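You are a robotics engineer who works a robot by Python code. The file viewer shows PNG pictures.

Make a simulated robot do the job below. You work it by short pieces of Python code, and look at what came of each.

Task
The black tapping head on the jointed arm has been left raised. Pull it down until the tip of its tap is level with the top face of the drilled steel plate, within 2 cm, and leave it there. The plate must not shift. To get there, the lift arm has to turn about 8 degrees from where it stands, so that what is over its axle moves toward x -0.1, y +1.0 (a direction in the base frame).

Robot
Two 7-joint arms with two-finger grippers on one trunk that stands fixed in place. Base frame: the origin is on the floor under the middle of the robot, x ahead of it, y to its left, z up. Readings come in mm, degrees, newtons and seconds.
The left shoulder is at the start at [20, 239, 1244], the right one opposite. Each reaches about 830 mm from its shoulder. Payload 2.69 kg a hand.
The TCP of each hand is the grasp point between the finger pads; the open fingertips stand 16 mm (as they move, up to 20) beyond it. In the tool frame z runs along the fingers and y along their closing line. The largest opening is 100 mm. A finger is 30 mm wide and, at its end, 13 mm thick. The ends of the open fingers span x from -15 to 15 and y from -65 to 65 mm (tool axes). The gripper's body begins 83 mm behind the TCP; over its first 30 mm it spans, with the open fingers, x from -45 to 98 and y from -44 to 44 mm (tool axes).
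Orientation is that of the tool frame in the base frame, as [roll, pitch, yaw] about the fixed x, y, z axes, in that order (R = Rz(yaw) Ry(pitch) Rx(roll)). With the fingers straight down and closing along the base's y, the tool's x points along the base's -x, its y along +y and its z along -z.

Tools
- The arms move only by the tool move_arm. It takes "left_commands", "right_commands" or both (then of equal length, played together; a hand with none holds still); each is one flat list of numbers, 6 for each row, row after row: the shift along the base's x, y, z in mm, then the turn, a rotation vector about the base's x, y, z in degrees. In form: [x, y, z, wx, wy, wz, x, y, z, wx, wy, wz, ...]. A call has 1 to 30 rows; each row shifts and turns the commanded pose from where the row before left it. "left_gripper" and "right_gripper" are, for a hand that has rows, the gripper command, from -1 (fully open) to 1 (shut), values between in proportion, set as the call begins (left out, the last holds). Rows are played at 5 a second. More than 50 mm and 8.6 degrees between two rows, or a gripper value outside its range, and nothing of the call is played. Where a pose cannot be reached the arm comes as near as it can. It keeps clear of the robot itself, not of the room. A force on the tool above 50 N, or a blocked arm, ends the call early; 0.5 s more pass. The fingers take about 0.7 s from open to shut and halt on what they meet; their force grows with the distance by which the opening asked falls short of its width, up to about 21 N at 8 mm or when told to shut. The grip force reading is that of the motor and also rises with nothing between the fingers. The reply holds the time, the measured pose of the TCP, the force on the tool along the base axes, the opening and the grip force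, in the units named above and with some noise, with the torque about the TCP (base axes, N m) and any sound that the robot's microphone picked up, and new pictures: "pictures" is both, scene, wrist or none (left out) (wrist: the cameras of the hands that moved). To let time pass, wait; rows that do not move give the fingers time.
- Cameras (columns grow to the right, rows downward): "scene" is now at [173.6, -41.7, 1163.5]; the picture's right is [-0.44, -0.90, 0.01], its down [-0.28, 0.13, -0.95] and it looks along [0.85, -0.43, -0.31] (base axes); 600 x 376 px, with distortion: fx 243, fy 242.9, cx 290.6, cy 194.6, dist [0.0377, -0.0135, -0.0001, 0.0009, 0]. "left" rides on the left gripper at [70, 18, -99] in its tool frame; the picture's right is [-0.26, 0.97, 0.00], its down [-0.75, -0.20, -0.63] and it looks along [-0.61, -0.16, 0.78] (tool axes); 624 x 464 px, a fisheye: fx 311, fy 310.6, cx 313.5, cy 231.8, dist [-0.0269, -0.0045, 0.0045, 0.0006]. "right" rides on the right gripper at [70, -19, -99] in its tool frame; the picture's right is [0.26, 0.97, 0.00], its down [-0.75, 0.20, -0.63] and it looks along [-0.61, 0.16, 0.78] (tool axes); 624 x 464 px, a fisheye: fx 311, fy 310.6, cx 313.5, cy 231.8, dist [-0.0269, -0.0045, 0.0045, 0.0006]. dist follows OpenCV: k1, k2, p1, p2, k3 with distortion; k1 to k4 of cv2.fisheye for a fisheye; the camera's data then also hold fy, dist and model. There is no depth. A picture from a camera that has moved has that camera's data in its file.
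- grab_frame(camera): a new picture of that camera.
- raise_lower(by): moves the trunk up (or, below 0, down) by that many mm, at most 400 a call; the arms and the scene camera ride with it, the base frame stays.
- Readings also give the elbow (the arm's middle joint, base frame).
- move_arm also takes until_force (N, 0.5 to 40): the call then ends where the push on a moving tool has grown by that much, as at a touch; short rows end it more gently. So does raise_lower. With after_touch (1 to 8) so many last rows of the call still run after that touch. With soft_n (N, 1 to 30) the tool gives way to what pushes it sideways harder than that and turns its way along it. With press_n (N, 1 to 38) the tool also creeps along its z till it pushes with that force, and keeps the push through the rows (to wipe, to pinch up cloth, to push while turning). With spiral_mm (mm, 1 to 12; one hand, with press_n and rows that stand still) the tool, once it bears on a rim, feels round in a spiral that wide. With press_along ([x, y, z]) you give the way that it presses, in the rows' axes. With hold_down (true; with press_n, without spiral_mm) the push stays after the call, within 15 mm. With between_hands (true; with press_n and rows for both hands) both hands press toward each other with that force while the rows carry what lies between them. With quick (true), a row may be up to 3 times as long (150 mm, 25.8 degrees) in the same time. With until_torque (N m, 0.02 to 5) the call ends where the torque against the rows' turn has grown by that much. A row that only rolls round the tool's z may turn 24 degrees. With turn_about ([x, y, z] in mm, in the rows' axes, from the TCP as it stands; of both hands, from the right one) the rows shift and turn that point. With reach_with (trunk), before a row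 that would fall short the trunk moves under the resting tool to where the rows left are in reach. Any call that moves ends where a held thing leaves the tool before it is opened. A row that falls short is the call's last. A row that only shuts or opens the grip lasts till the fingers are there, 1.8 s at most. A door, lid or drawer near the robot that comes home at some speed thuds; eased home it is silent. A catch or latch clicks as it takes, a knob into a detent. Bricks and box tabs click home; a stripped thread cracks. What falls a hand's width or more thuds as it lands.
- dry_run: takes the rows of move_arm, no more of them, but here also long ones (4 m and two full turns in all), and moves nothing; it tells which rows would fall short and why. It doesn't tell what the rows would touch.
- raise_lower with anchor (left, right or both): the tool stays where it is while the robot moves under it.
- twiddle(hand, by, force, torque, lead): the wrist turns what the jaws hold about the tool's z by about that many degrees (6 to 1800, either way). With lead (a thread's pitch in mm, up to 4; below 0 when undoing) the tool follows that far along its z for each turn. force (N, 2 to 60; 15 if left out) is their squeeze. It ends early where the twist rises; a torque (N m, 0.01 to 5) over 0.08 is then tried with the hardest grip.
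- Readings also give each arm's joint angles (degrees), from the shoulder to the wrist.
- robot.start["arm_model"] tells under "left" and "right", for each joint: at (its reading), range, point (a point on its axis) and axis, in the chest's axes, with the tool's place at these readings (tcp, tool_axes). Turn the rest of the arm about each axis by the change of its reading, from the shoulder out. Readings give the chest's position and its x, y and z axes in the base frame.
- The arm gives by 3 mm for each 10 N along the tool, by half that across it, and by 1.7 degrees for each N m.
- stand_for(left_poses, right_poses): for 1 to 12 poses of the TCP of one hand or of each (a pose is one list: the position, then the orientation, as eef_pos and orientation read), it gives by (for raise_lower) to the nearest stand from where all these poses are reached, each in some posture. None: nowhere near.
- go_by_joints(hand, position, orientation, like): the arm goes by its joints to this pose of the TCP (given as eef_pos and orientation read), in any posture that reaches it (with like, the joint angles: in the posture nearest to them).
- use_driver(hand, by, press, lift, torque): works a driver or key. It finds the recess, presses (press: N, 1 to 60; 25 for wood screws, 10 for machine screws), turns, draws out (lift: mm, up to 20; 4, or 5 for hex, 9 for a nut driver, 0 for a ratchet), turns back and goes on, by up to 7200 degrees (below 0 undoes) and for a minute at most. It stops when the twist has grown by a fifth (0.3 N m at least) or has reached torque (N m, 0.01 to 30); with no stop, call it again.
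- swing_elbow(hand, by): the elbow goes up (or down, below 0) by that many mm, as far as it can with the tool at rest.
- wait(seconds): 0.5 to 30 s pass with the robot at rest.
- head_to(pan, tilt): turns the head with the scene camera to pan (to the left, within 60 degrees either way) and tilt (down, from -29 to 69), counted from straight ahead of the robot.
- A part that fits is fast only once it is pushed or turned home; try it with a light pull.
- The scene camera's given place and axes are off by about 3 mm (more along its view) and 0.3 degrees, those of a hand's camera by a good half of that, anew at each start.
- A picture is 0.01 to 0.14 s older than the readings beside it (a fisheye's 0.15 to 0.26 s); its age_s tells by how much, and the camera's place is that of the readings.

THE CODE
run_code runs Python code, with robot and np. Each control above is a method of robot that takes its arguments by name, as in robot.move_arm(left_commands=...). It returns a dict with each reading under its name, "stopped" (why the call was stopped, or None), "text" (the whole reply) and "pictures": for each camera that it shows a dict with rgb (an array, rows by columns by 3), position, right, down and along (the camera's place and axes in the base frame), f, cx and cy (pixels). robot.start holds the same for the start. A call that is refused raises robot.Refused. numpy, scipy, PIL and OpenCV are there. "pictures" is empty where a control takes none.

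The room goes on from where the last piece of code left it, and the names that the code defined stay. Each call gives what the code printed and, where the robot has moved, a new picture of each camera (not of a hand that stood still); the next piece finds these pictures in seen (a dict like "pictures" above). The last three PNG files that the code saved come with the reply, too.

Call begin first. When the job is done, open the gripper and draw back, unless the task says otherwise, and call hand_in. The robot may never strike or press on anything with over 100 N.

Request:
begin()

```text
The code runs in /workdir/runs/start0.
t: 0.0
left_eef_pos: [431.6, -39.0, 1396.3]
left_orientation: [180.0, -0.1, 180.0]
left_ft_force: [0.2, -0.2, -0.3]
left_torque: [0.01, 0.01, 0.01]
left_grip_width: 100.3
left_gripper_force: 0.1
left_joint angles: [152.4, -16.5, 36.2, 43.4, -4.9, -104.3, 37.9]
left_elbow: [179.4, 131.3, 1505.6]
right_eef_pos: [370.6, -471.2, 1471.8]
right_orientation: [179.9, 0.0, 179.9]
right_ft_force: [0.0, 0.4, -0.9]
right_torque: [-0.02, 0.0, 0.0]
right_grip_width: 99.7
right_gripper_force: 0.1
right_joint angles: [163.0, 9.9, -38.2, 47.1, 4.0, -112.8, -37.6]
right_elbow: [132.5, -315.2, 1537.9]
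trunk travel left (down, up): [-471.0, 219.0]
chest position: [21.5, 0.5, 1244.0]
chest axes: [[0.9999, 0.0, -0.0172], [0.0, 1.0, 0.0001], [0.0172, -0.0001, 0.9999]]
head pan, tilt: [-26.4, 17.2]
at 0 s; pictures: scene, right, left
```

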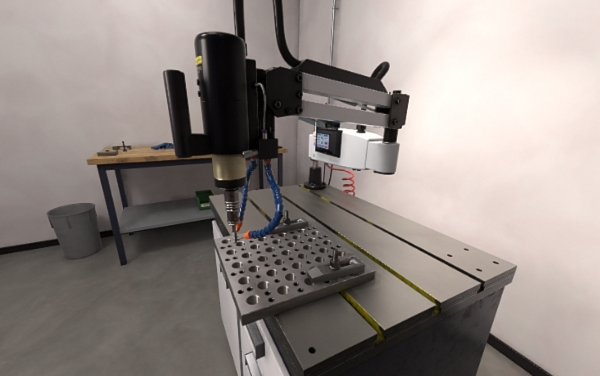

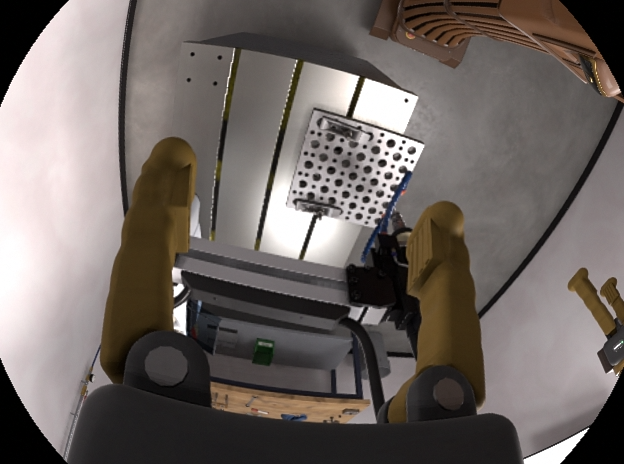

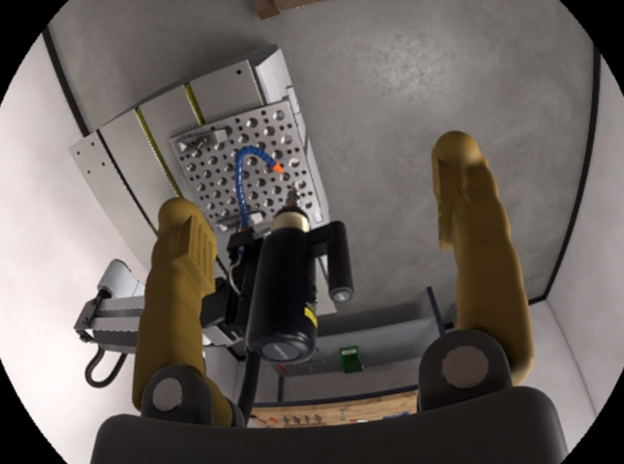

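```python
import cv2, pickle
from PIL import Image
print(robot.start.keys())
P0=robot.start['pictures']
for k,p in P0.items():
    print(k,{a:(b if a!='rgb' else b.shape) for a,b in p.items()})
def up(p,name,box=None,s=3):
    im=Image.fromarray(p['rgb'])
    if box: im=im.crop(box)
    im=im.resize((im.width*s,im.height*s),Image.LANCZOS); im.save(name)
up(P0['scene'],'s.png',(130,0,430,376),4)
up(P0['left'],'l.png',(60,40,400,400),4)
up(P0['right'],'r.png',(160,20,480,400),4)
print(robot.start['arm_model'])
```

```text
dict_keys(['stopped', 'text', 't', 'left_eef_pos', 'left_orientation', 'left_ft_force', 'left_torque', 'left_grip_width', 'left_gripper_force', 'left_joint angles', 'left_elbow', 'right_eef_pos', 'right_orientation', 'right_ft_force', 'right_torque', 'right_grip_width', 'right_gripper_force', 'right_joint angles', 'right_elbow', 'trunk travel left (down, up)', 'chest position', 'chest axes', 'head pan, tilt', 'pictures', 'arm_model'])
scene {'position': array([ 173.6,  -41.7, 1163.5]), 'right': array([-0.4449, -0.8955,  0.0076]), 'down': array([-0.2813,  0.1317, -0.9506]), 'along': array([ 0.8502, -0.4251, -0.3105]), 'f': 243.0, 'cx': 290.6, 'cy': 194.6, 'fy': 242.9, 'dist': array([ 0.0377, -0.0135, -0.0001,  0.0009,  0.    ]), 'model': 'radial', 'age_s': 0.046, 'rgb': (376, 600, 3)}
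right {'position': array([ 300.6, -490.5, 1571. ]), 'right': array([-0.2584,  0.966 ,  0.002 ]), 'down': array([0.7503, 0.1994, 0.6303]), 'along': array([ 0.6085,  0.1643, -0.7763]), 'f': 311.0, 'cx': 313.5, 'cy': 231.8, 'fy': 310.6, 'dist': array([-0.0269, -0.0045,  0.0045,  0.0006]), 'model': 'fisheye', 'age_s': 0.246, 'rgb': (464, 624, 3)}
left {'position': array([ 361.7,  -20. , 1496.1]), 'right': array([0.2571, 0.9664, 0.0028]), 'down': array([ 0.7524, -0.202 ,  0.627 ]), 'along': array([ 0.6064, -0.1591, -0.779 ]), 'f': 311.0, 'cx': 313.5, 'cy': 231.8, 'fy': 310.6, 'dist': array([-0.0269, -0.0045,  0.0045,  0.0006]), 'model': 'fisheye', 'age_s': 0.203, 'rgb': (464, 624, 3)}
{'left': {'at': [152.37, -16.5, 36.17, 43.4, -4.86, -104.32, 37.88], 'range': [[-66.0, 170.0], [-23.0, 147.0], [-147.0, 147.0], [2.0, 144.0], [-164.0, 164.0], [-115.0, 115.0], [-172.0, 172.0]], 'point': [[-1.4, 169.9, 0.4], [-1.4, 238.9, 0.4], [40.1, 211.4, 83.3], [156.3, 130.6, 261.6], [223.2, 80.3, 315.8], [376.3, -40.1, 370.7], [378.1, -40.0, 315.7]], 'axis': [[0.0, -1.0, 0.0001], [-0.8938, 0.0, 0.4484], [-0.4299, 0.2839, -0.8571], [0.6303, 0.774, -0.0598], [-0.7565, 0.5951, -0.2712], [-0.6133, -0.7896, -0.0219], [-0.0329, -0.0022, 0.9995]], 'slides': [False, False, False, False, False, False, False], 'tcp': [383.0, -39.6, 165.8], 'tool_axes': [[-0.9995, -0.0004, -0.0329], [-0.0005, 1.0, 0.0022], [0.0329, 0.0022, -0.9995]]}, 'right': {'at': [162.97, 9.89, -38.19, 47.07, 3.97, -112.82, -37.61], 'range': [[-66.0, 170.0], [-23.0, 147.0], [-147.0, 147.0], [2.0, 144.0], [-164.0, 164.0], [-115.0, 115.0], [-172.0, 172.0]], 'point': [[-1.4, -169.7, 0.4], [-1.4, -238.7, 0.4], [24.9, -255.3, 92.0], [107.8, -312.1, 296.3], [167.3, -357.1, 362.3], [312.4, -471.0, 445.6], [314.3, -470.9, 390.6]], 'axis':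 [[0.0, -1.0, 0.0001], [0.9611, 0.0, -0.2763], [0.2722, -0.1716, 0.9468], [0.6315, 0.7743, -0.0412], [0.717, -0.5629, 0.4112], [-0.6096, -0.7924, -0.022], [0.0337, 0.0018, -0.9994]], 'slides': [False, False, False, False, False, False, False], 'tcp': [319.3, -470.7, 240.7], 'tool_axes': [[-0.9994, -0.0004, -0.0337], [-0.0005, 1.0, 0.0018], [0.0337, 0.0018, -0.9994]]}}
at 0 s; pictures: s.png, l.png, r.png
```

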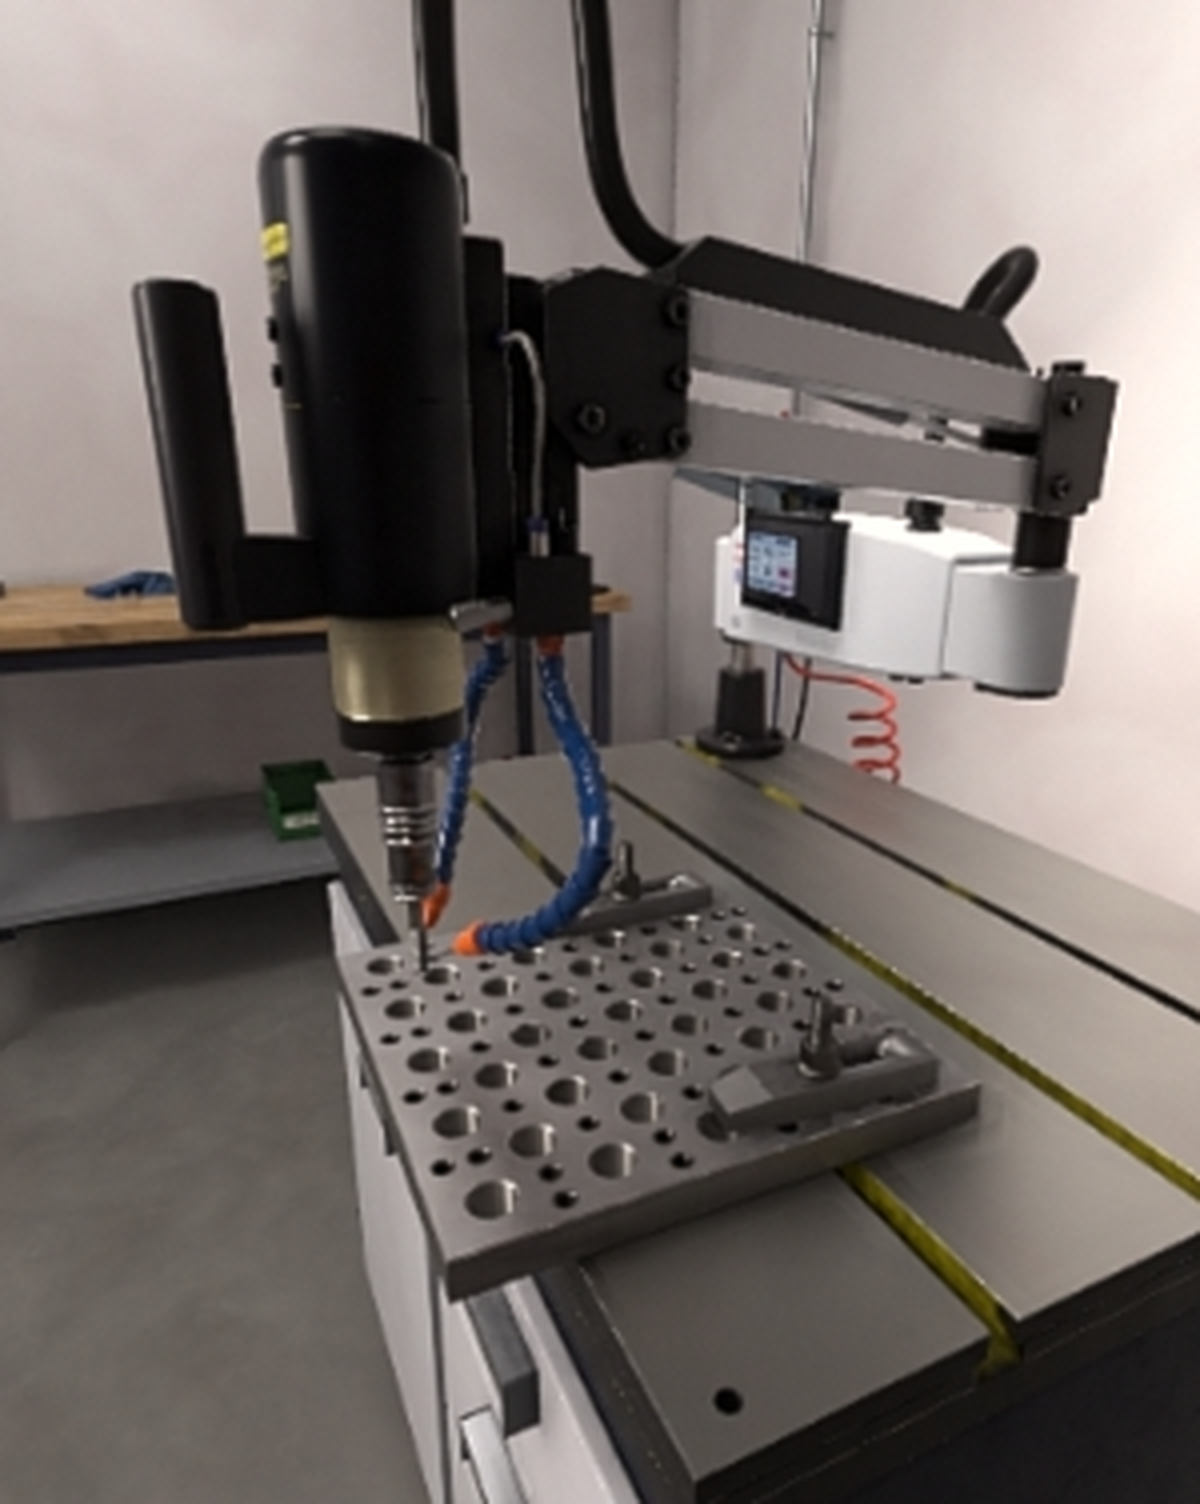

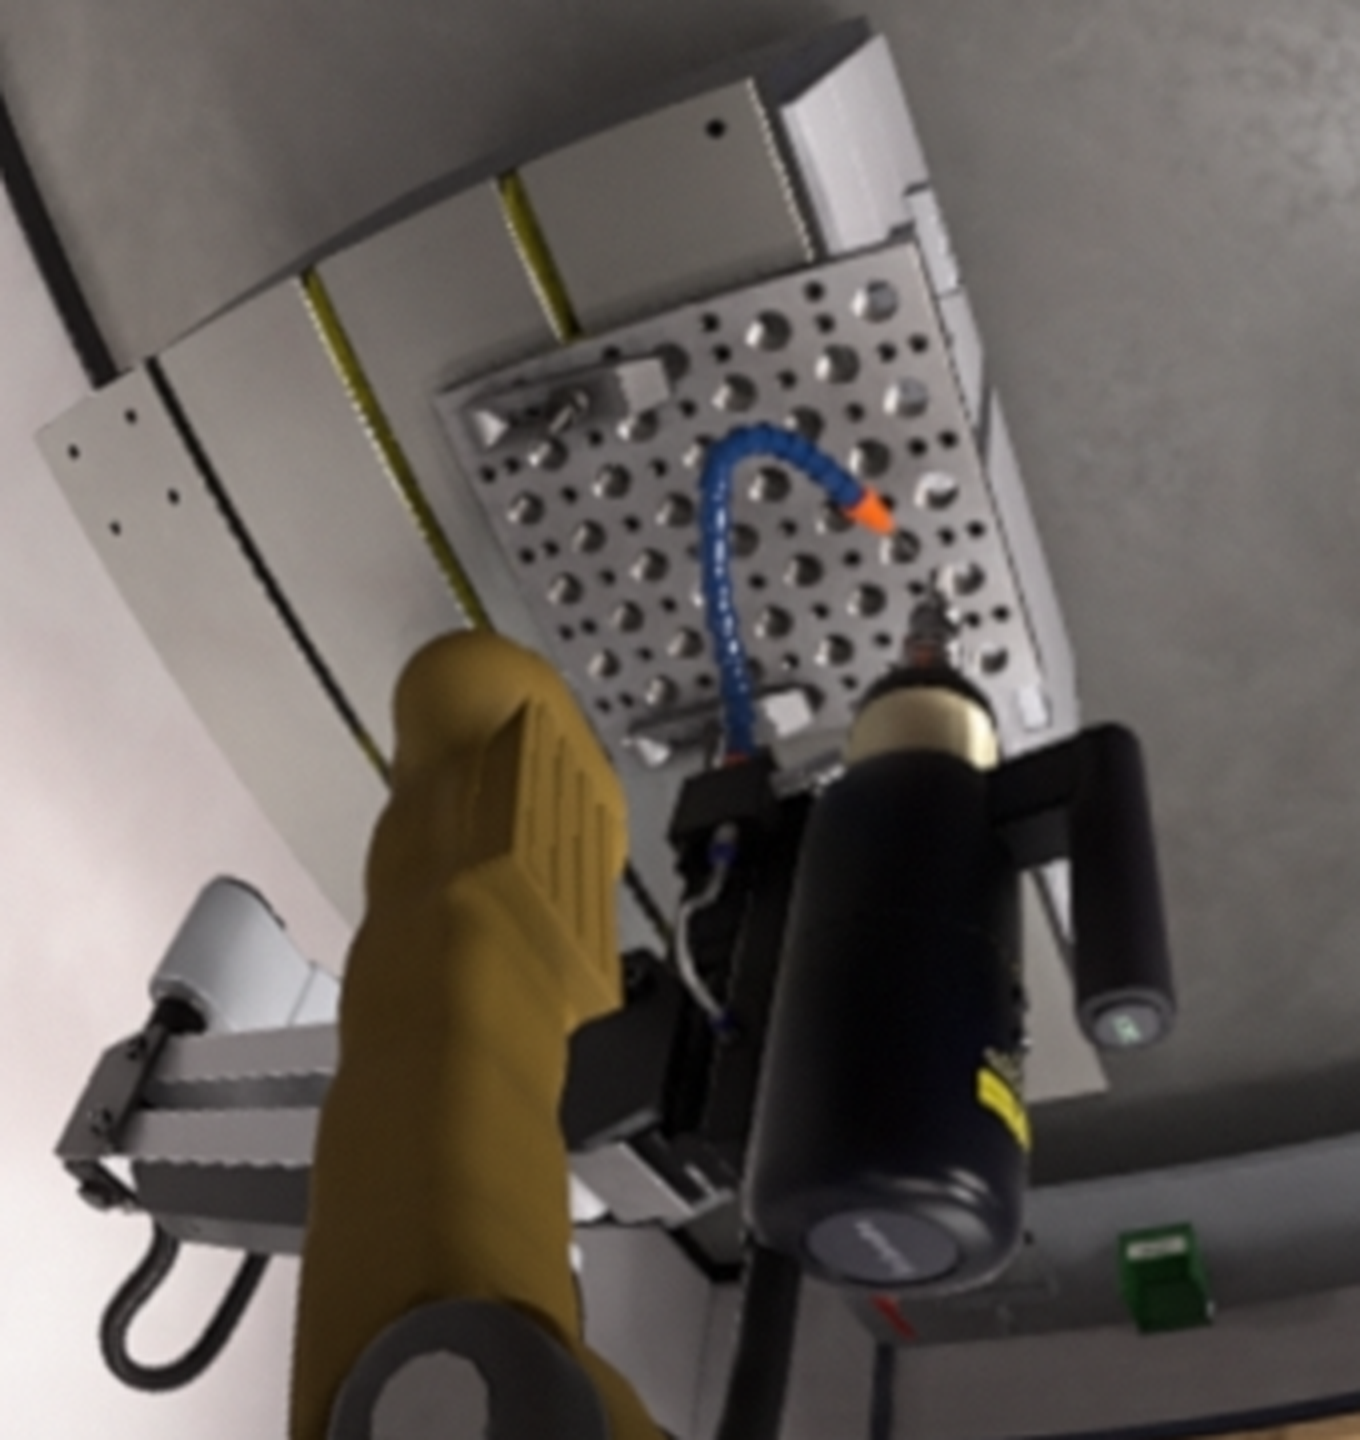

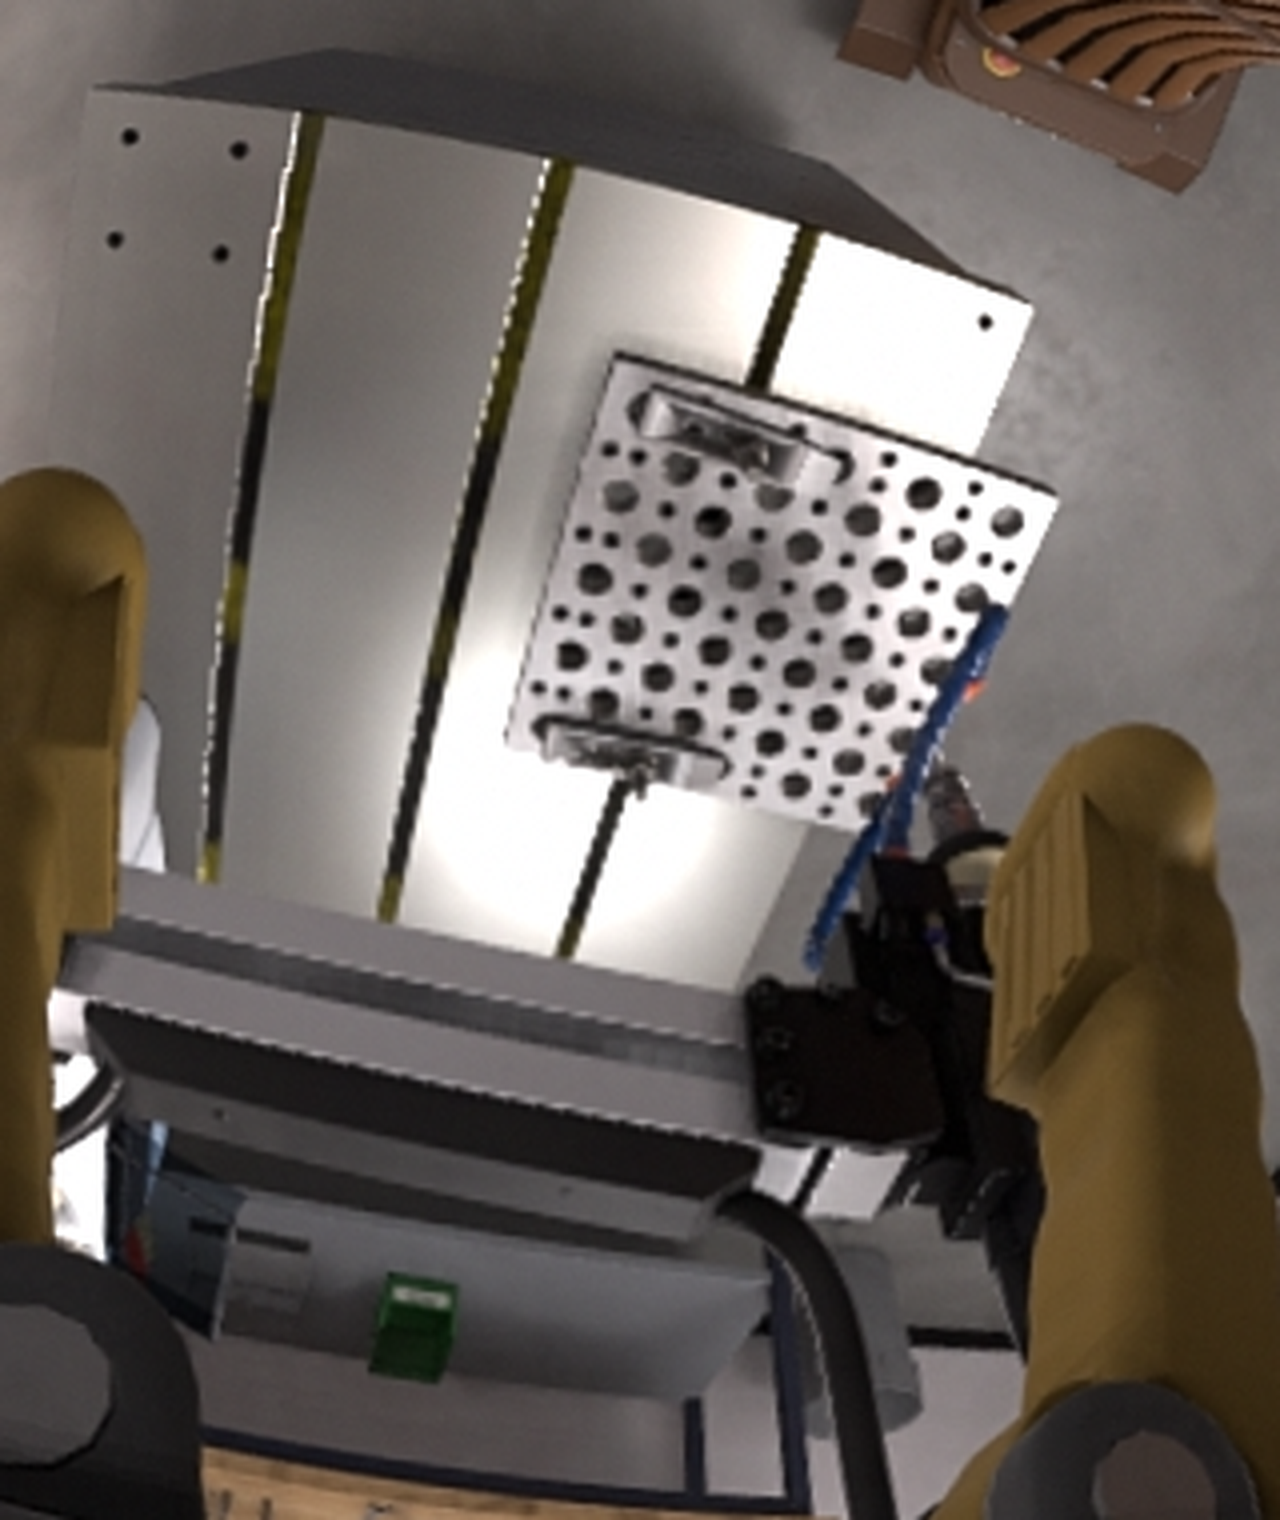

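```python
def ray(p,uv):
    K=np.array([[p['f'],0,p['cx']],[0,p.get('fy',p['f']),p['cy']],[0,0,1.]])
    pt=np.array([[uv]],float)
    if p['model']=='fisheye': n=cv2.fisheye.undistortPoints(pt,K,np.array(p['dist'],float))[0,0]
    else: n=cv2.undistortPoints(pt,K,np.array(p['dist'],float))[0,0]
    d=n[0]*p['right']+n[1]*p['down']+p['along']
    return np.array(p['position'],float),d/np.linalg.norm(d)
def proj(p,X):
    X=np.atleast_2d(np.array(X,float))-p['position']
    c=np.stack([X@p['right'],X@p['down'],X@p['along']],1)
    K=np.array([[p['f'],0,p['cx']],[0,p.get('fy',p['f']),p['cy']],[0,0,1.]])
    if p['model']=='fisheye': return cv2.fisheye.projectPoints(c[None],np.zeros(3),np.zeros(3),K,np.array(p['dist'],float))[0][0]
    return cv2.projectPoints(c,np.zeros(3),np.zeros(3),K,np.array(p['dist'],float))[0][:,0]
def tri(obs):
    A=np.zeros((3,3));b=np.zeros(3);R=[]
    for p,uv in obs:
        o,d=ray(p,uv);M=np.eye(3)-np.outer(d,d);A+=M;b+=M@o;R.append((o,M))
    X=np.linalg.solve(A,b)
    return X.round(1),[round(float(np.linalg.norm(M@(X-o))),1) for o,M in R]
def atz(p,uv,z):
    o,d=ray(p,uv);return (o+d*(z-o[2])/d[2]).round(1)
S=lambda x,y:(P0['scene'],(130+x/4-.5,y/4-.5))
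L=lambda x,y:(P0['left'],(60+x/4-.5,40+y/4-.5))
Rr=lambda x,y:(P0['right'],(160+x/4-.5,20+y/4-.5))
print('plate near-left',tri([S(447,1265),L(915,240),Rr(1058,497)]))
print('plate near-right',tri([S(979,1083),L(436,396),Rr(614,358)]))
print('plate far-left',tri([S(340,958),L(1055,727)]))
print('table hole',tri([S(728,1401),L(716,128),Rr(985,322)]))
print('big hole1',tri([S(491,1198),L(876,300),Rr(1007,521)]))
print('big hole2',tri([S(612,1160),L(769,331),Rr(924,493)]))
print('tip',tri([S(424,972),L(935,575)]))
print('handle top',tri([S(176,285),L(1127,1020)]))
print('handle bot',tri([S(215,622),L(1105,750)]))
print('head top',tri([S(360,135),L(882,1245)]))
print('nozzle',tri([S(457,943),L(890,528)]))
print('bolt up', tri([S(676,310),Rr(783,1100)]))
print('bolt mid', tri([S(678,377),Rr(775,1040)]))
print('bolt low', tri([S(678,440),Rr(765,995)]))
print('rear bolt up', tri([S(1072,404),L(100,1120)]))
print('rear bolt low', tri([S(1061,487),L(137,1048)]))
```

```text
plate near-left (array([ 516.5, -119.3,  822.7]), [4.3, 5.0, 4.2])
plate near-right (array([ 512.3, -429.9,  823.4]), [5.1, 5.2, 3.8])
plate far-left (array([ 873.4, -129.2,  800.7]), [3.3, 3.3])
table hole (array([ 422.5, -208. ,  800.6]), [3.9, 4.5, 3.3])
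big hole1 (array([ 543.6, -148.9,  826.3]), [4.1, 4.4, 3.9])
big hole2 (array([ 542.9, -212.2,  826.1]), [3.9, 3.7, 3.4])
tip (array([ 696. , -156. ,  872.3]), [0.4, 0.4])
handle top (array([ 680.2,  -67.5, 1232.3]), [1.7, 1.7])
handle bot (array([ 677.9,  -65.5, 1089.5]), [0.8, 0.8])
head top (array([ 690.9, -152.7, 1300.6]), [1.5, 1.5])
nozzle (array([ 637.8, -161.2,  917.6]), [1.0, 1.0])
bolt up (array([ 678.9, -313.2, 1237.8]), [2.9, 2.9])
bolt mid (array([ 677.1, -314.4, 1205. ]), [3.0, 3.0])
bolt low (array([ 680. , -315.8, 1173.7]), [2.1, 2.1])
rear bolt up (array([ 701.4, -640.6, 1203.4]), [1.6, 1.6])
rear bolt low (array([ 702.8, -642.4, 1147.5]), [1.1, 1.1])
at 0 s; pictures: none, as the robot has not moved
```

```python
from scipy.spatial.transform import Rotation as Ro
def Rm(o): return Ro.from_euler('xyz',o,degrees=True)
def toolR(z,x):
    z=np.array(z,float);z/=np.linalg.norm(z);x=np.array(x,float);x-=z*(x@z);x/=np.linalg.norm(x)
    return Ro.from_matrix(np.stack([x,np.cross(z,x),z],1))
last=robot.start
def row_to(hand,pos,R,st=None):
    st=st or last
    return list(np.array(pos)-np.array(st[hand+'_eef_pos']))+list((R*Rm(st[hand+'_orientation']).inv()).as_rotvec(degrees=True))
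for ang in (90,70,50):
  for xs in (1,-1):
    z=np.array([np.cos(np.radians(ang)),-np.sin(np.radians(ang)),0])
    R=toolR(z,[0,0,xs])
    g=np.array([680,-67,1165.])
    r1=row_to('left',g-z*150,R)
    rows=r1+list(z*150)+[0,0,0]+[0,0,-50,0,0,0]
    try:
        print(ang,xs,R.as_euler('xyz',degrees=True).round(1),robot.dry_run(left_commands=[float(v) for v in rows])['text'])
    except Exception as e: print(ang,xs,e)
```

```text
90 1 [ 90. -90.   0.] left hand would fall short: row 1, 2, 3 (row 1: the arm is stretched; short by 233.0 mm and 78.0 degrees; no clear posture reaches the last pose from here; with reach_with the robot looks for a place from which the rows are in reach)
90 -1 [90. 90.  0.] left hand would fall short: row 1, 2, 3 (row 1: the arm is stretched; short by 29.0 mm and 10.0 degrees; no clear posture reaches the last pose from here; with reach_with the robot looks for a place from which the rows are in reach)
70 1 [110. -90.   0.] every row is in reach
70 -1 [70. 90.  0.] every row is in reach
50 1 [130. -90.   0.] every row is in reach
50 -1 [50. 90.  0.] every row is in reach
at 0 s; pictures: scene
```

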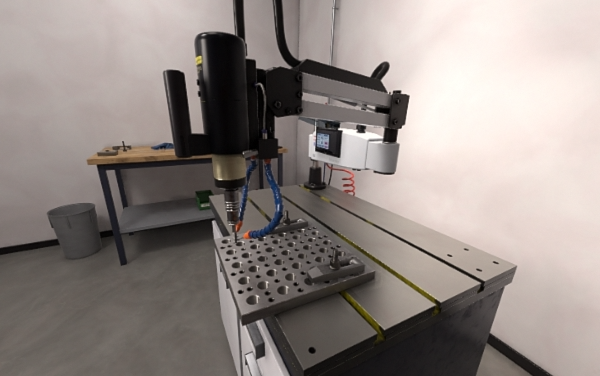

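```python
import warnings; warnings.filterwarnings('ignore')
def split(row,mm=35,deg=7):
    row=np.array(row,float);n=int(max(1,np.ceil(np.linalg.norm(row[:3])/mm),np.ceil(np.linalg.norm(row[3:])/deg)))
    return [float(v) for v in list(row/n)*n]
def show(r,h='left'):
    print(r['t'],r['stopped'],'pos',r[h+'_eef_pos'],'ori',r[h+'_orientation'],'F',r[h+'_ft_force'],'T',r[h+'_torque'],'w',r[h+'_grip_width'],r[h+'_gripper_force'],'\n  q',r[h+'_joint angles'],'elbow',r[h+'_elbow'])
ang=65
zg=np.array([np.cos(np.radians(ang)),-np.sin(np.radians(ang)),0])
Rg=toolR(zg,[0,0,1])
pA=np.array([470,120,1380.])
pB=np.array([680,-67,1200.])-zg*200
r1=list(pA-np.array(last['left_eef_pos']))+[0,0,0]
r2=list(pB-pA)+row_to('left',pB,Rg)[3:]
print(pB,r2)
d=robot.dry_run(left_commands=[float(v) for v in r1+r2+list(zg*200)+[0,0,0]+[0,0,-90,0,0,0]]);print(d['text'])
if 'every row' in d['text']:
    last=robot.move_arm(left_commands=split(r1));show(last)
    last=robot.move_arm(left_commands=split(r2));show(last);print(last['text'])
```

```text
[ 595.47634765  114.26155741 1200.        ] [np.float64(125.47634765186012), np.float64(-5.738442592670026), np.float64(-180.0), np.float64(-87.1663558547511), np.float64(55.531093058025036), np.float64(87.31862276201045)]
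every row is in reach
2.4 None pos [468.5, 119.2, 1383.6] ori [180.0, 0.3, 179.9] F [0.2, 0.4, 0.3] T [0.02, 0.0, 0.01] w 100.3 0.1 
  q [156.7, 1.3, 28.1, 62.5, -12.5, -95.9, 24.2] elbow [173.7, 233.3, 1529.1]
6.9 None pos [595.0, 113.5, 1197.7] ori [160.7, -89.6, -45.7] F [-0.9, -1.0, 0.3] T [0.03, 0.01, 0.03] w 100.3 0.0 
  q [114.7, 43.2, 45.8, 92.4, 59.3, -37.0, 42.1] elbow [254.7, 443.6, 1331.6]
t: 6.9
left_eef_pos: [595.0, 113.5, 1197.7]
left_orientation: [160.7, -89.6, -45.7]
left_ft_force: [-0.9, -1.0, 0.3]
left_torque: [0.03, 0.01, 0.03]
left_grip_width: 100.3
left_gripper_force: 0.0
left_joint angles: [114.7, 43.2, 45.8, 92.4, 59.3, -37.0, 42.1]
left_elbow: [254.7, 443.6, 1331.6]
right_eef_pos: [370.5, -471.1, 1471.7]
right_orientation: [179.8, -0.1, 179.9]
right_ft_force: [-0.7, 0.4, 0.1]
right_torque: [0.02, -0.01, 0.03]
right_grip_width: 99.7
right_gripper_force: 0.1
right_joint angles: [163.1, 9.8, -38.2, 47.5, 3.9, -112.6, -37.6]
right_elbow: [133.9, -312.8, 1539.4]
left joints allow a turn about the tool's z of: [300.0, -130.0]
trunk travel left (down, up): [-471.0, 219.0]
chest position: [21.1, -0.0, 1245.0]
chest axes: [[0.9999, 0.0, -0.0172], [0.0, 1.0, 0.0001], [0.0172, -0.0001, 0.9999]]
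head pan, tilt: [-26.4, 17.2]
at 7 s; pictures: scene, left
```

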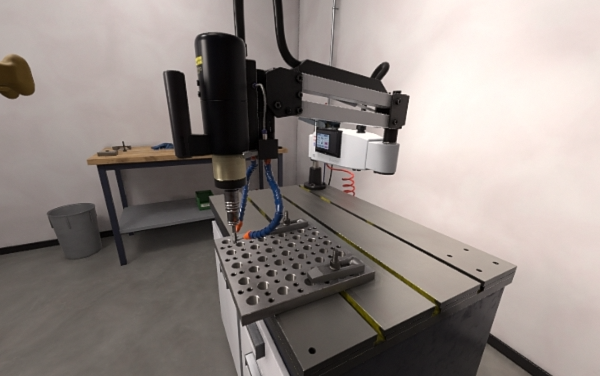

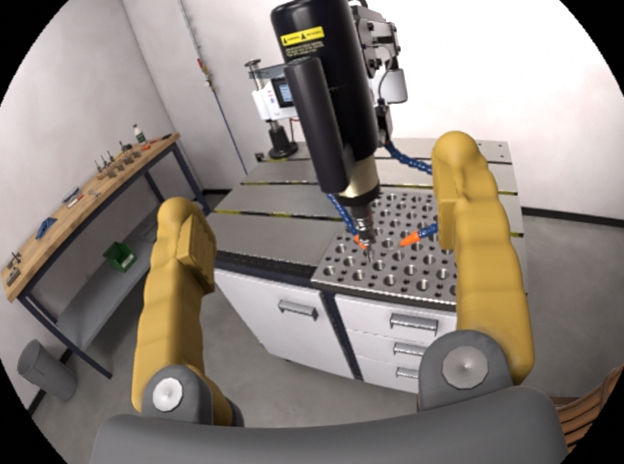

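```python
V1=robot.grab_frame(camera='left')['pictures']['left']
SC1=robot.grab_frame(camera='scene')['pictures']['scene']
up(V1,'v1.png',(250,0,470,320),5)
d=robot.dry_run(left_commands=[0,0,-330,0,0,0]);print(d['text'])
if 'every row' in d['text']:
    last=robot.move_arm(left_commands=split([0,0,-330,0,0,0]));show(last)
    robot.wait(seconds=0.6)
    V2=robot.grab_frame(camera='left')['pictures']['left']
    print(V2['position'])
    u=proj(V2,[696,-156,860])[0];print(u)
    up(V2,'v2.png',(250,0,500,200),5)
```

```text
every row is in reach
9.5 None pos [594.0, 112.5, 867.7] ori [121.9, -89.9, -7.2] F [0.4, -0.8, -1.4] T [-0.02, 0.01, 0.01] w 100.3 0.1 
  q [64.6, 20.7, 49.4, 40.1, 59.5, -64.9, 31.8] elbow [290.1, 332.4, 1094.2]
[536.4 197.4 937.4]
[330.75154807  79.83354008]
at 10 s; pictures: scene, left, v1.png, v2.png
```

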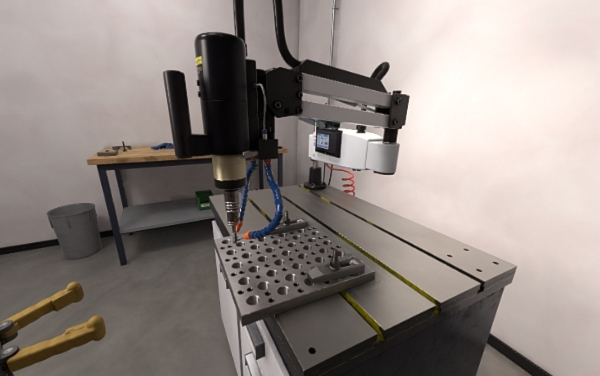

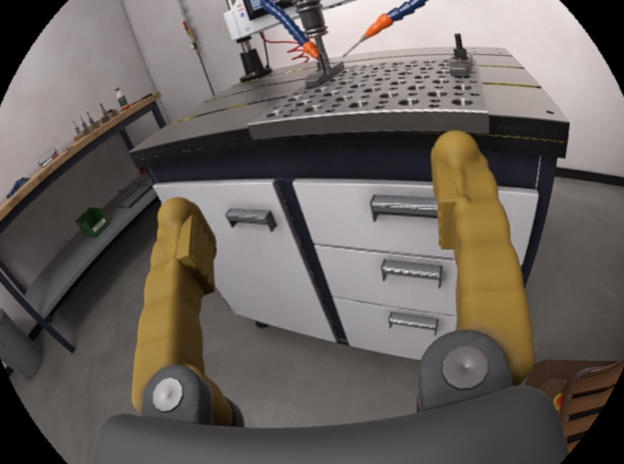

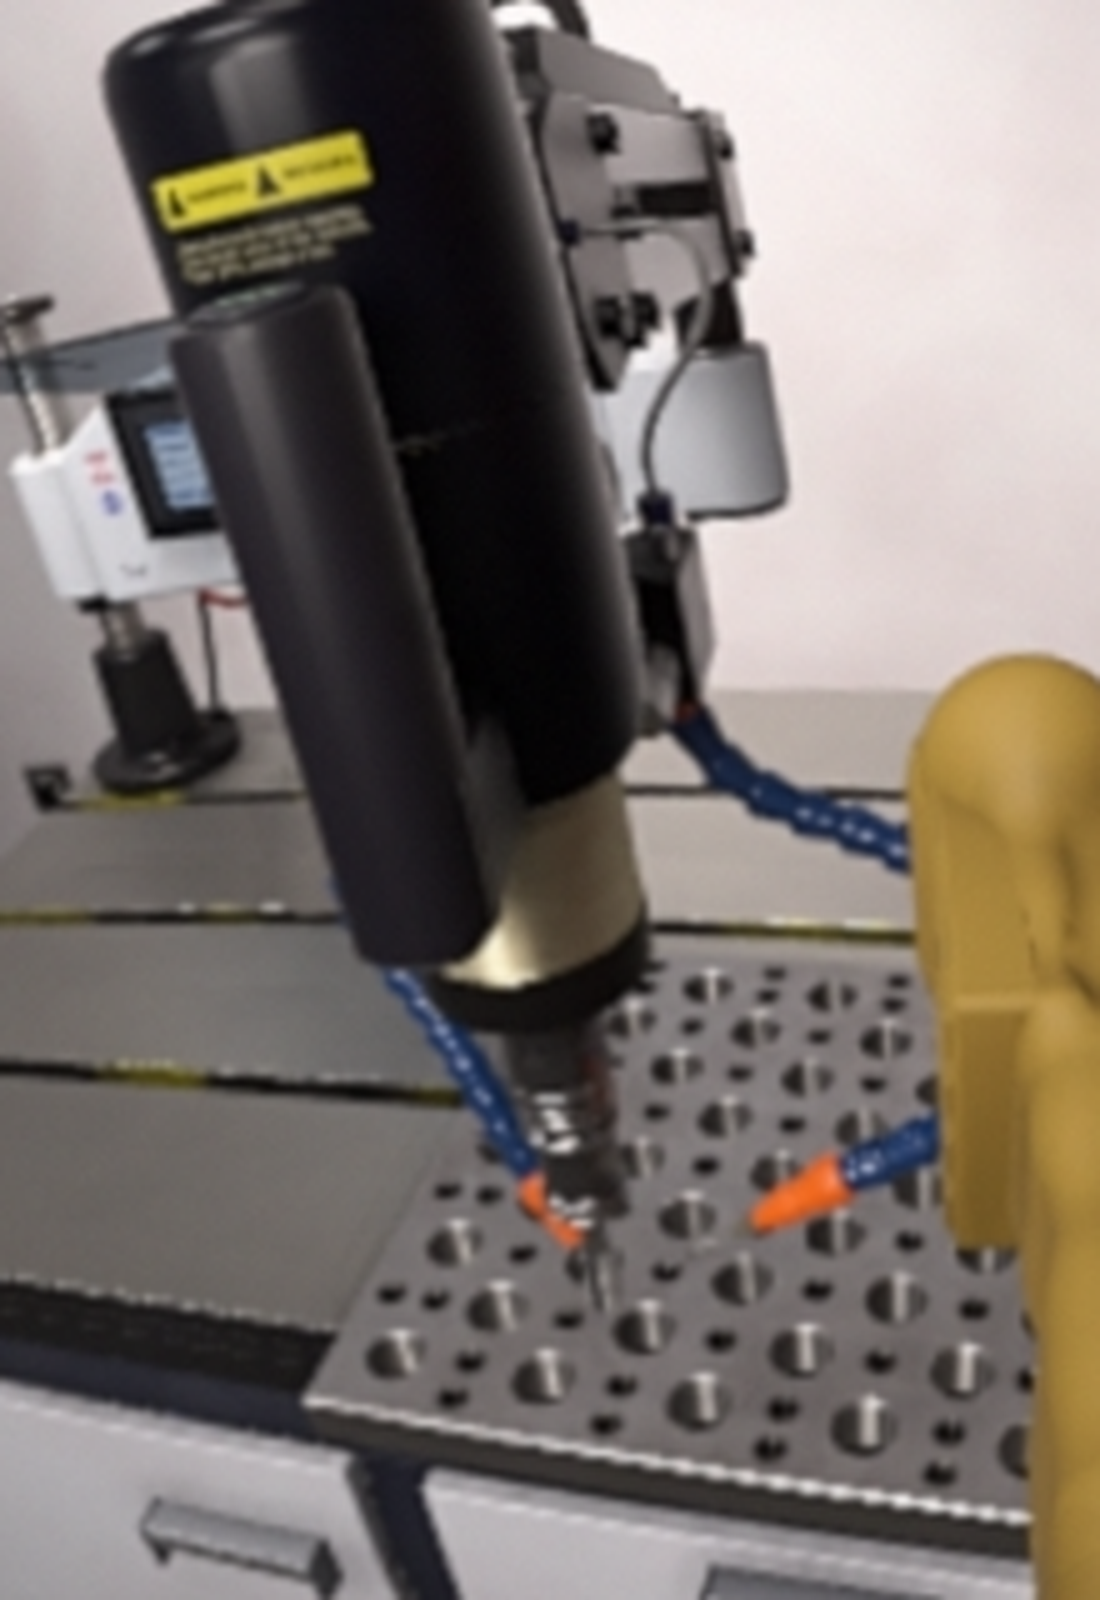

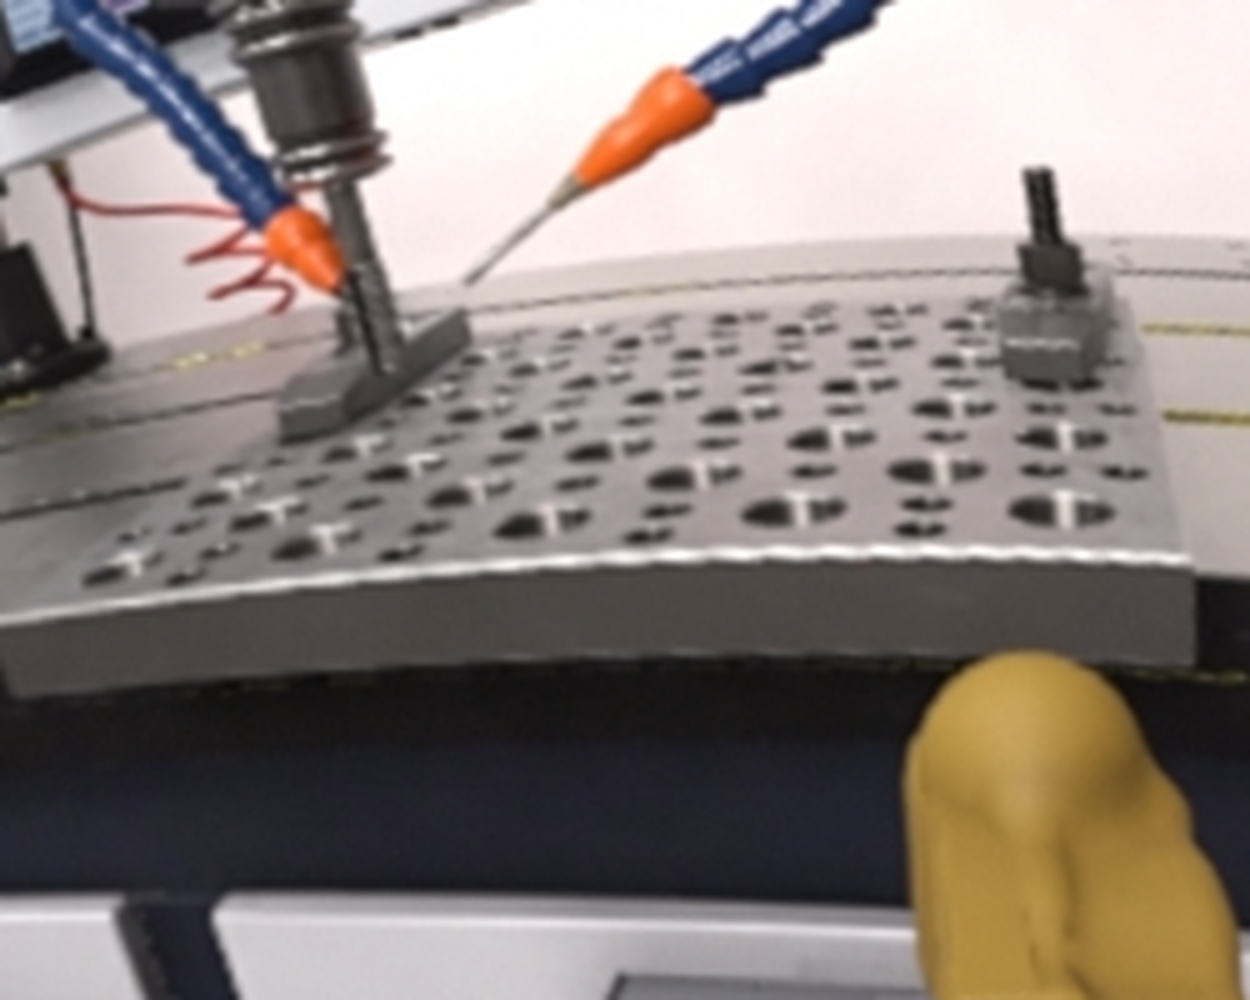

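```python
A=lambda x,y:(V1,(250+x/5-.5,y/5-.5))
B=lambda x,y:(V2,(250+x/5-.5,y/5-.5))
print('tip',tri([S(424,972),A(603,1312),B(388,374)]),tri([A(603,1312),B(388,374)]))
print('plate near-left',tri([S(447,1265),B(1192,556)]),tri([L(915,240),B(1192,556)]))
print('plate far-left',tri([S(340,958),A(305,1400),B(0,627)]),tri([A(305,1400),B(0,627)]))
print('hole1',tri([S(491,1198),B(1062,511)]),tri([L(876,300),B(1062,511)]))
print('hole2',tri([S(456,1122),B(795,511)]),tri([L(907,397),B(795,511)]))
print('hole3',tri([S(429,1060),B(543,521),A(862,1425)]),tri([A(862,1425),B(543,521)]))
print('hole4',tri([S(404,1008),B(318,543),A(698,1402)]),tri([A(698,1402),B(318,543)]))
print('hole5',tri([S(385,966),B(120,568),A(544,1378)]),tri([A(544,1378),B(120,568)]))
print('handle top',tri([S(176,285),L(1127,1020),A(258,305)]),tri([S(176,285),A(258,305)]))
# handle axis from silhouettes
for z in (1110,1150,1200):
    print(z,proj(V1,[679,-66,z]).round(1),proj(SC1,[679,-66,z]).round(1))
from PIL import ImageDraw
def mark(p,name,box,s,pts):
    im=Image.fromarray(p['rgb']).crop(box);im=im.resize((im.width*s,im.height*s),Image.LANCZOS);d=ImageDraw.Draw(im)
    for u in proj(p,pts):
        x=(u[0]+.5-box[0])*s;y=(u[1]+.5-box[1])*s;d.ellipse([x-3,y-3,x+3,y+3],fill=(0,255,0))
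    im.save(name)
pts=[[679+17*np.cos(a),-66+17*np.sin(a),z] for a in np.linspace(0,6.283,12,endpoint=False) for z in (1090,1160,1230)]
mark(V1,'v1.png',(250,20,420,220),5,pts);mark(SC1,'s.png',(140,50,280,180),7,pts)
```

```text
tip (array([ 699.5, -156.2,  868.4]), [2.1, 1.7, 0.7]) (array([ 698.5, -154.3,  868.2]), [0.3, 0.3])
plate near-left (array([ 514.1, -117.7,  828.5]), [1.9, 1.9]) (array([ 512.5, -114.7,  827.8]), [0.5, 0.5])
plate far-left (array([ 819.6, -125.5,  825.3]), [3.0, 0.6, 2.5]) (array([ 820.6, -127.3,  822.4]), [0.5, 0.5])
hole1 (array([ 542.3, -146.8,  828.9]), [3.0, 3.0]) (array([ 540.3, -145.8,  826.7]), [0.3, 0.3])
hole2 (array([ 604.4, -147.8,  828.6]), [2.7, 2.7]) (array([ 602.3, -146.6,  826.6]), [0.4, 0.4])
hole3 (array([ 631.2, -135.5,  843.1]), [12.5, 28.6, 29.7]) (array([ 626.7, -125.1,  842.7]), [28.3, 28.3])
hole4 (array([ 689.1, -134.9,  843.2]), [13.2, 27.6, 27.6]) (array([ 682.7, -122.4,  843.7]), [26.5, 26.5])
hole5 (array([ 746.9, -135.4,  842.7]), [13.2, 27.1, 25.9]) (array([ 738. , -120.5,  845. ]), [25.2, 25.2])
handle top (array([ 680.6,  -67.5, 1232.5]), [1.7, 1.7, 0.6]) (array([ 681.9,  -69.3, 1232.7]), [0.0, 0.0])
1110 [[332.7 169.8]] [[181.6 144.4]]
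1150 [[323.9 136.9]] [[178.5 122. ]]
1200 [[311.3  91.8]] [[174.4  91.9]]
at 10 s; pictures: v1.png, s.png
```

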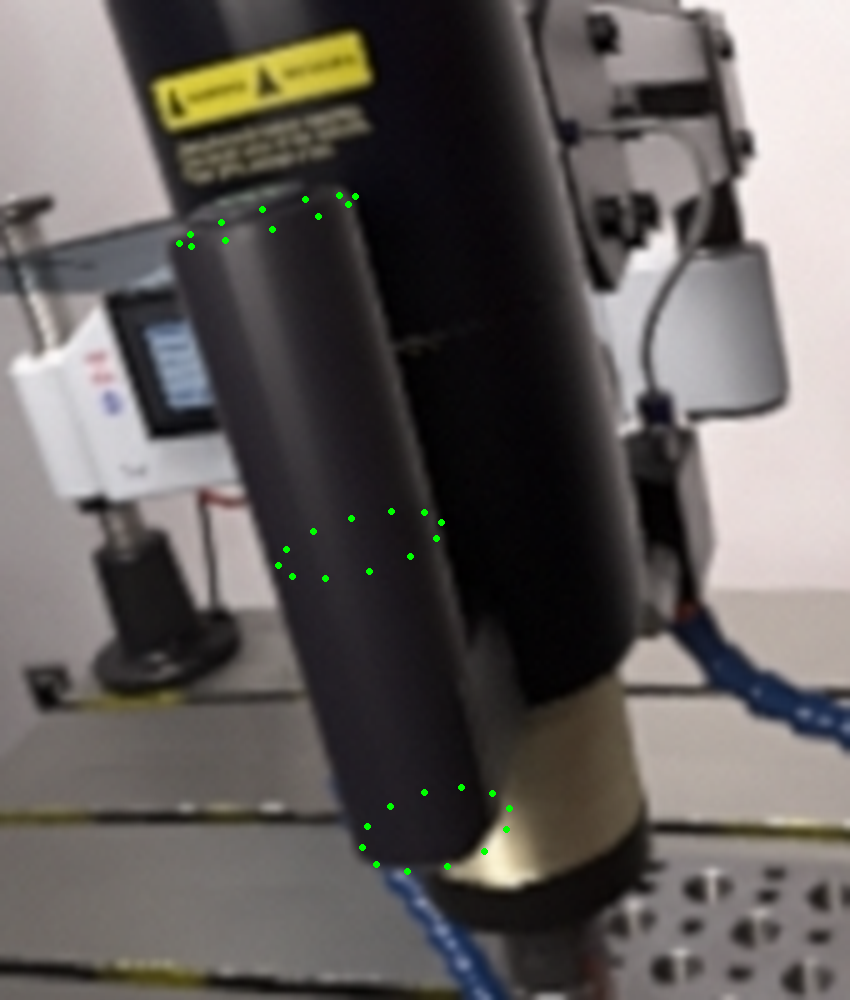

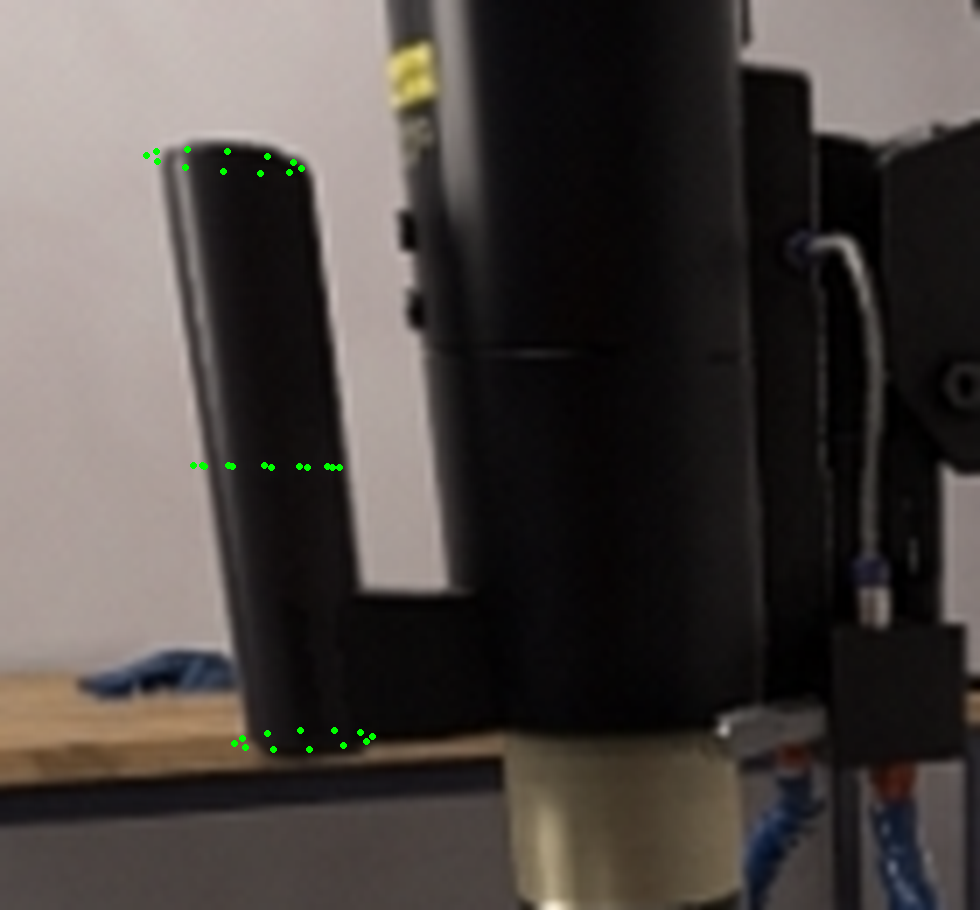

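```python
G=np.array([681.5,-68.5,1157.])
last=robot.move_arm(left_commands=split(row_to('left',G-zg*200,Rg)));show(last)
last=robot.move_arm(left_commands=split(row_to('left',G-zg*60,Rg),mm=20)+[0]*12);show(last)
V3=robot.grab_frame(camera='left')['pictures']['left']
pts=[[G[0]+16.5*np.cos(a),G[1]+16.5*np.sin(a),z] for a in np.linspace(0,6.283,12,endpoint=False) for z in (1090,1157,1230)]
mark(V3,'v3.png',(130,0,530,400),3,pts)
```

```text
12.4 None pos [596.2, 110.7, 1156.9] ori [151.6, -89.6, -36.4] F [0.0, 0.2, -0.6] T [0.03, -0.03, 0.01] w 100.3 0.1 
  q [107.7, 42.8, 48.4, 90.5, 59.5, -37.8, 37.5] elbow [266.1, 442.7, 1303.4]
14.5 None pos [657.2, -14.7, 1160.2] ori [-68.9, -89.8, -176.0] F [0.0, 0.5, 0.5] T [0.0, 0.0, -0.02] w 100.3 0.0 
  q [100.1, 21.4, 56.0, 70.6, 65.4, -33.6, 39.1] elbow [328.5, 332.3, 1281.7]
at 15 s; pictures: scene, left, v3.png
```

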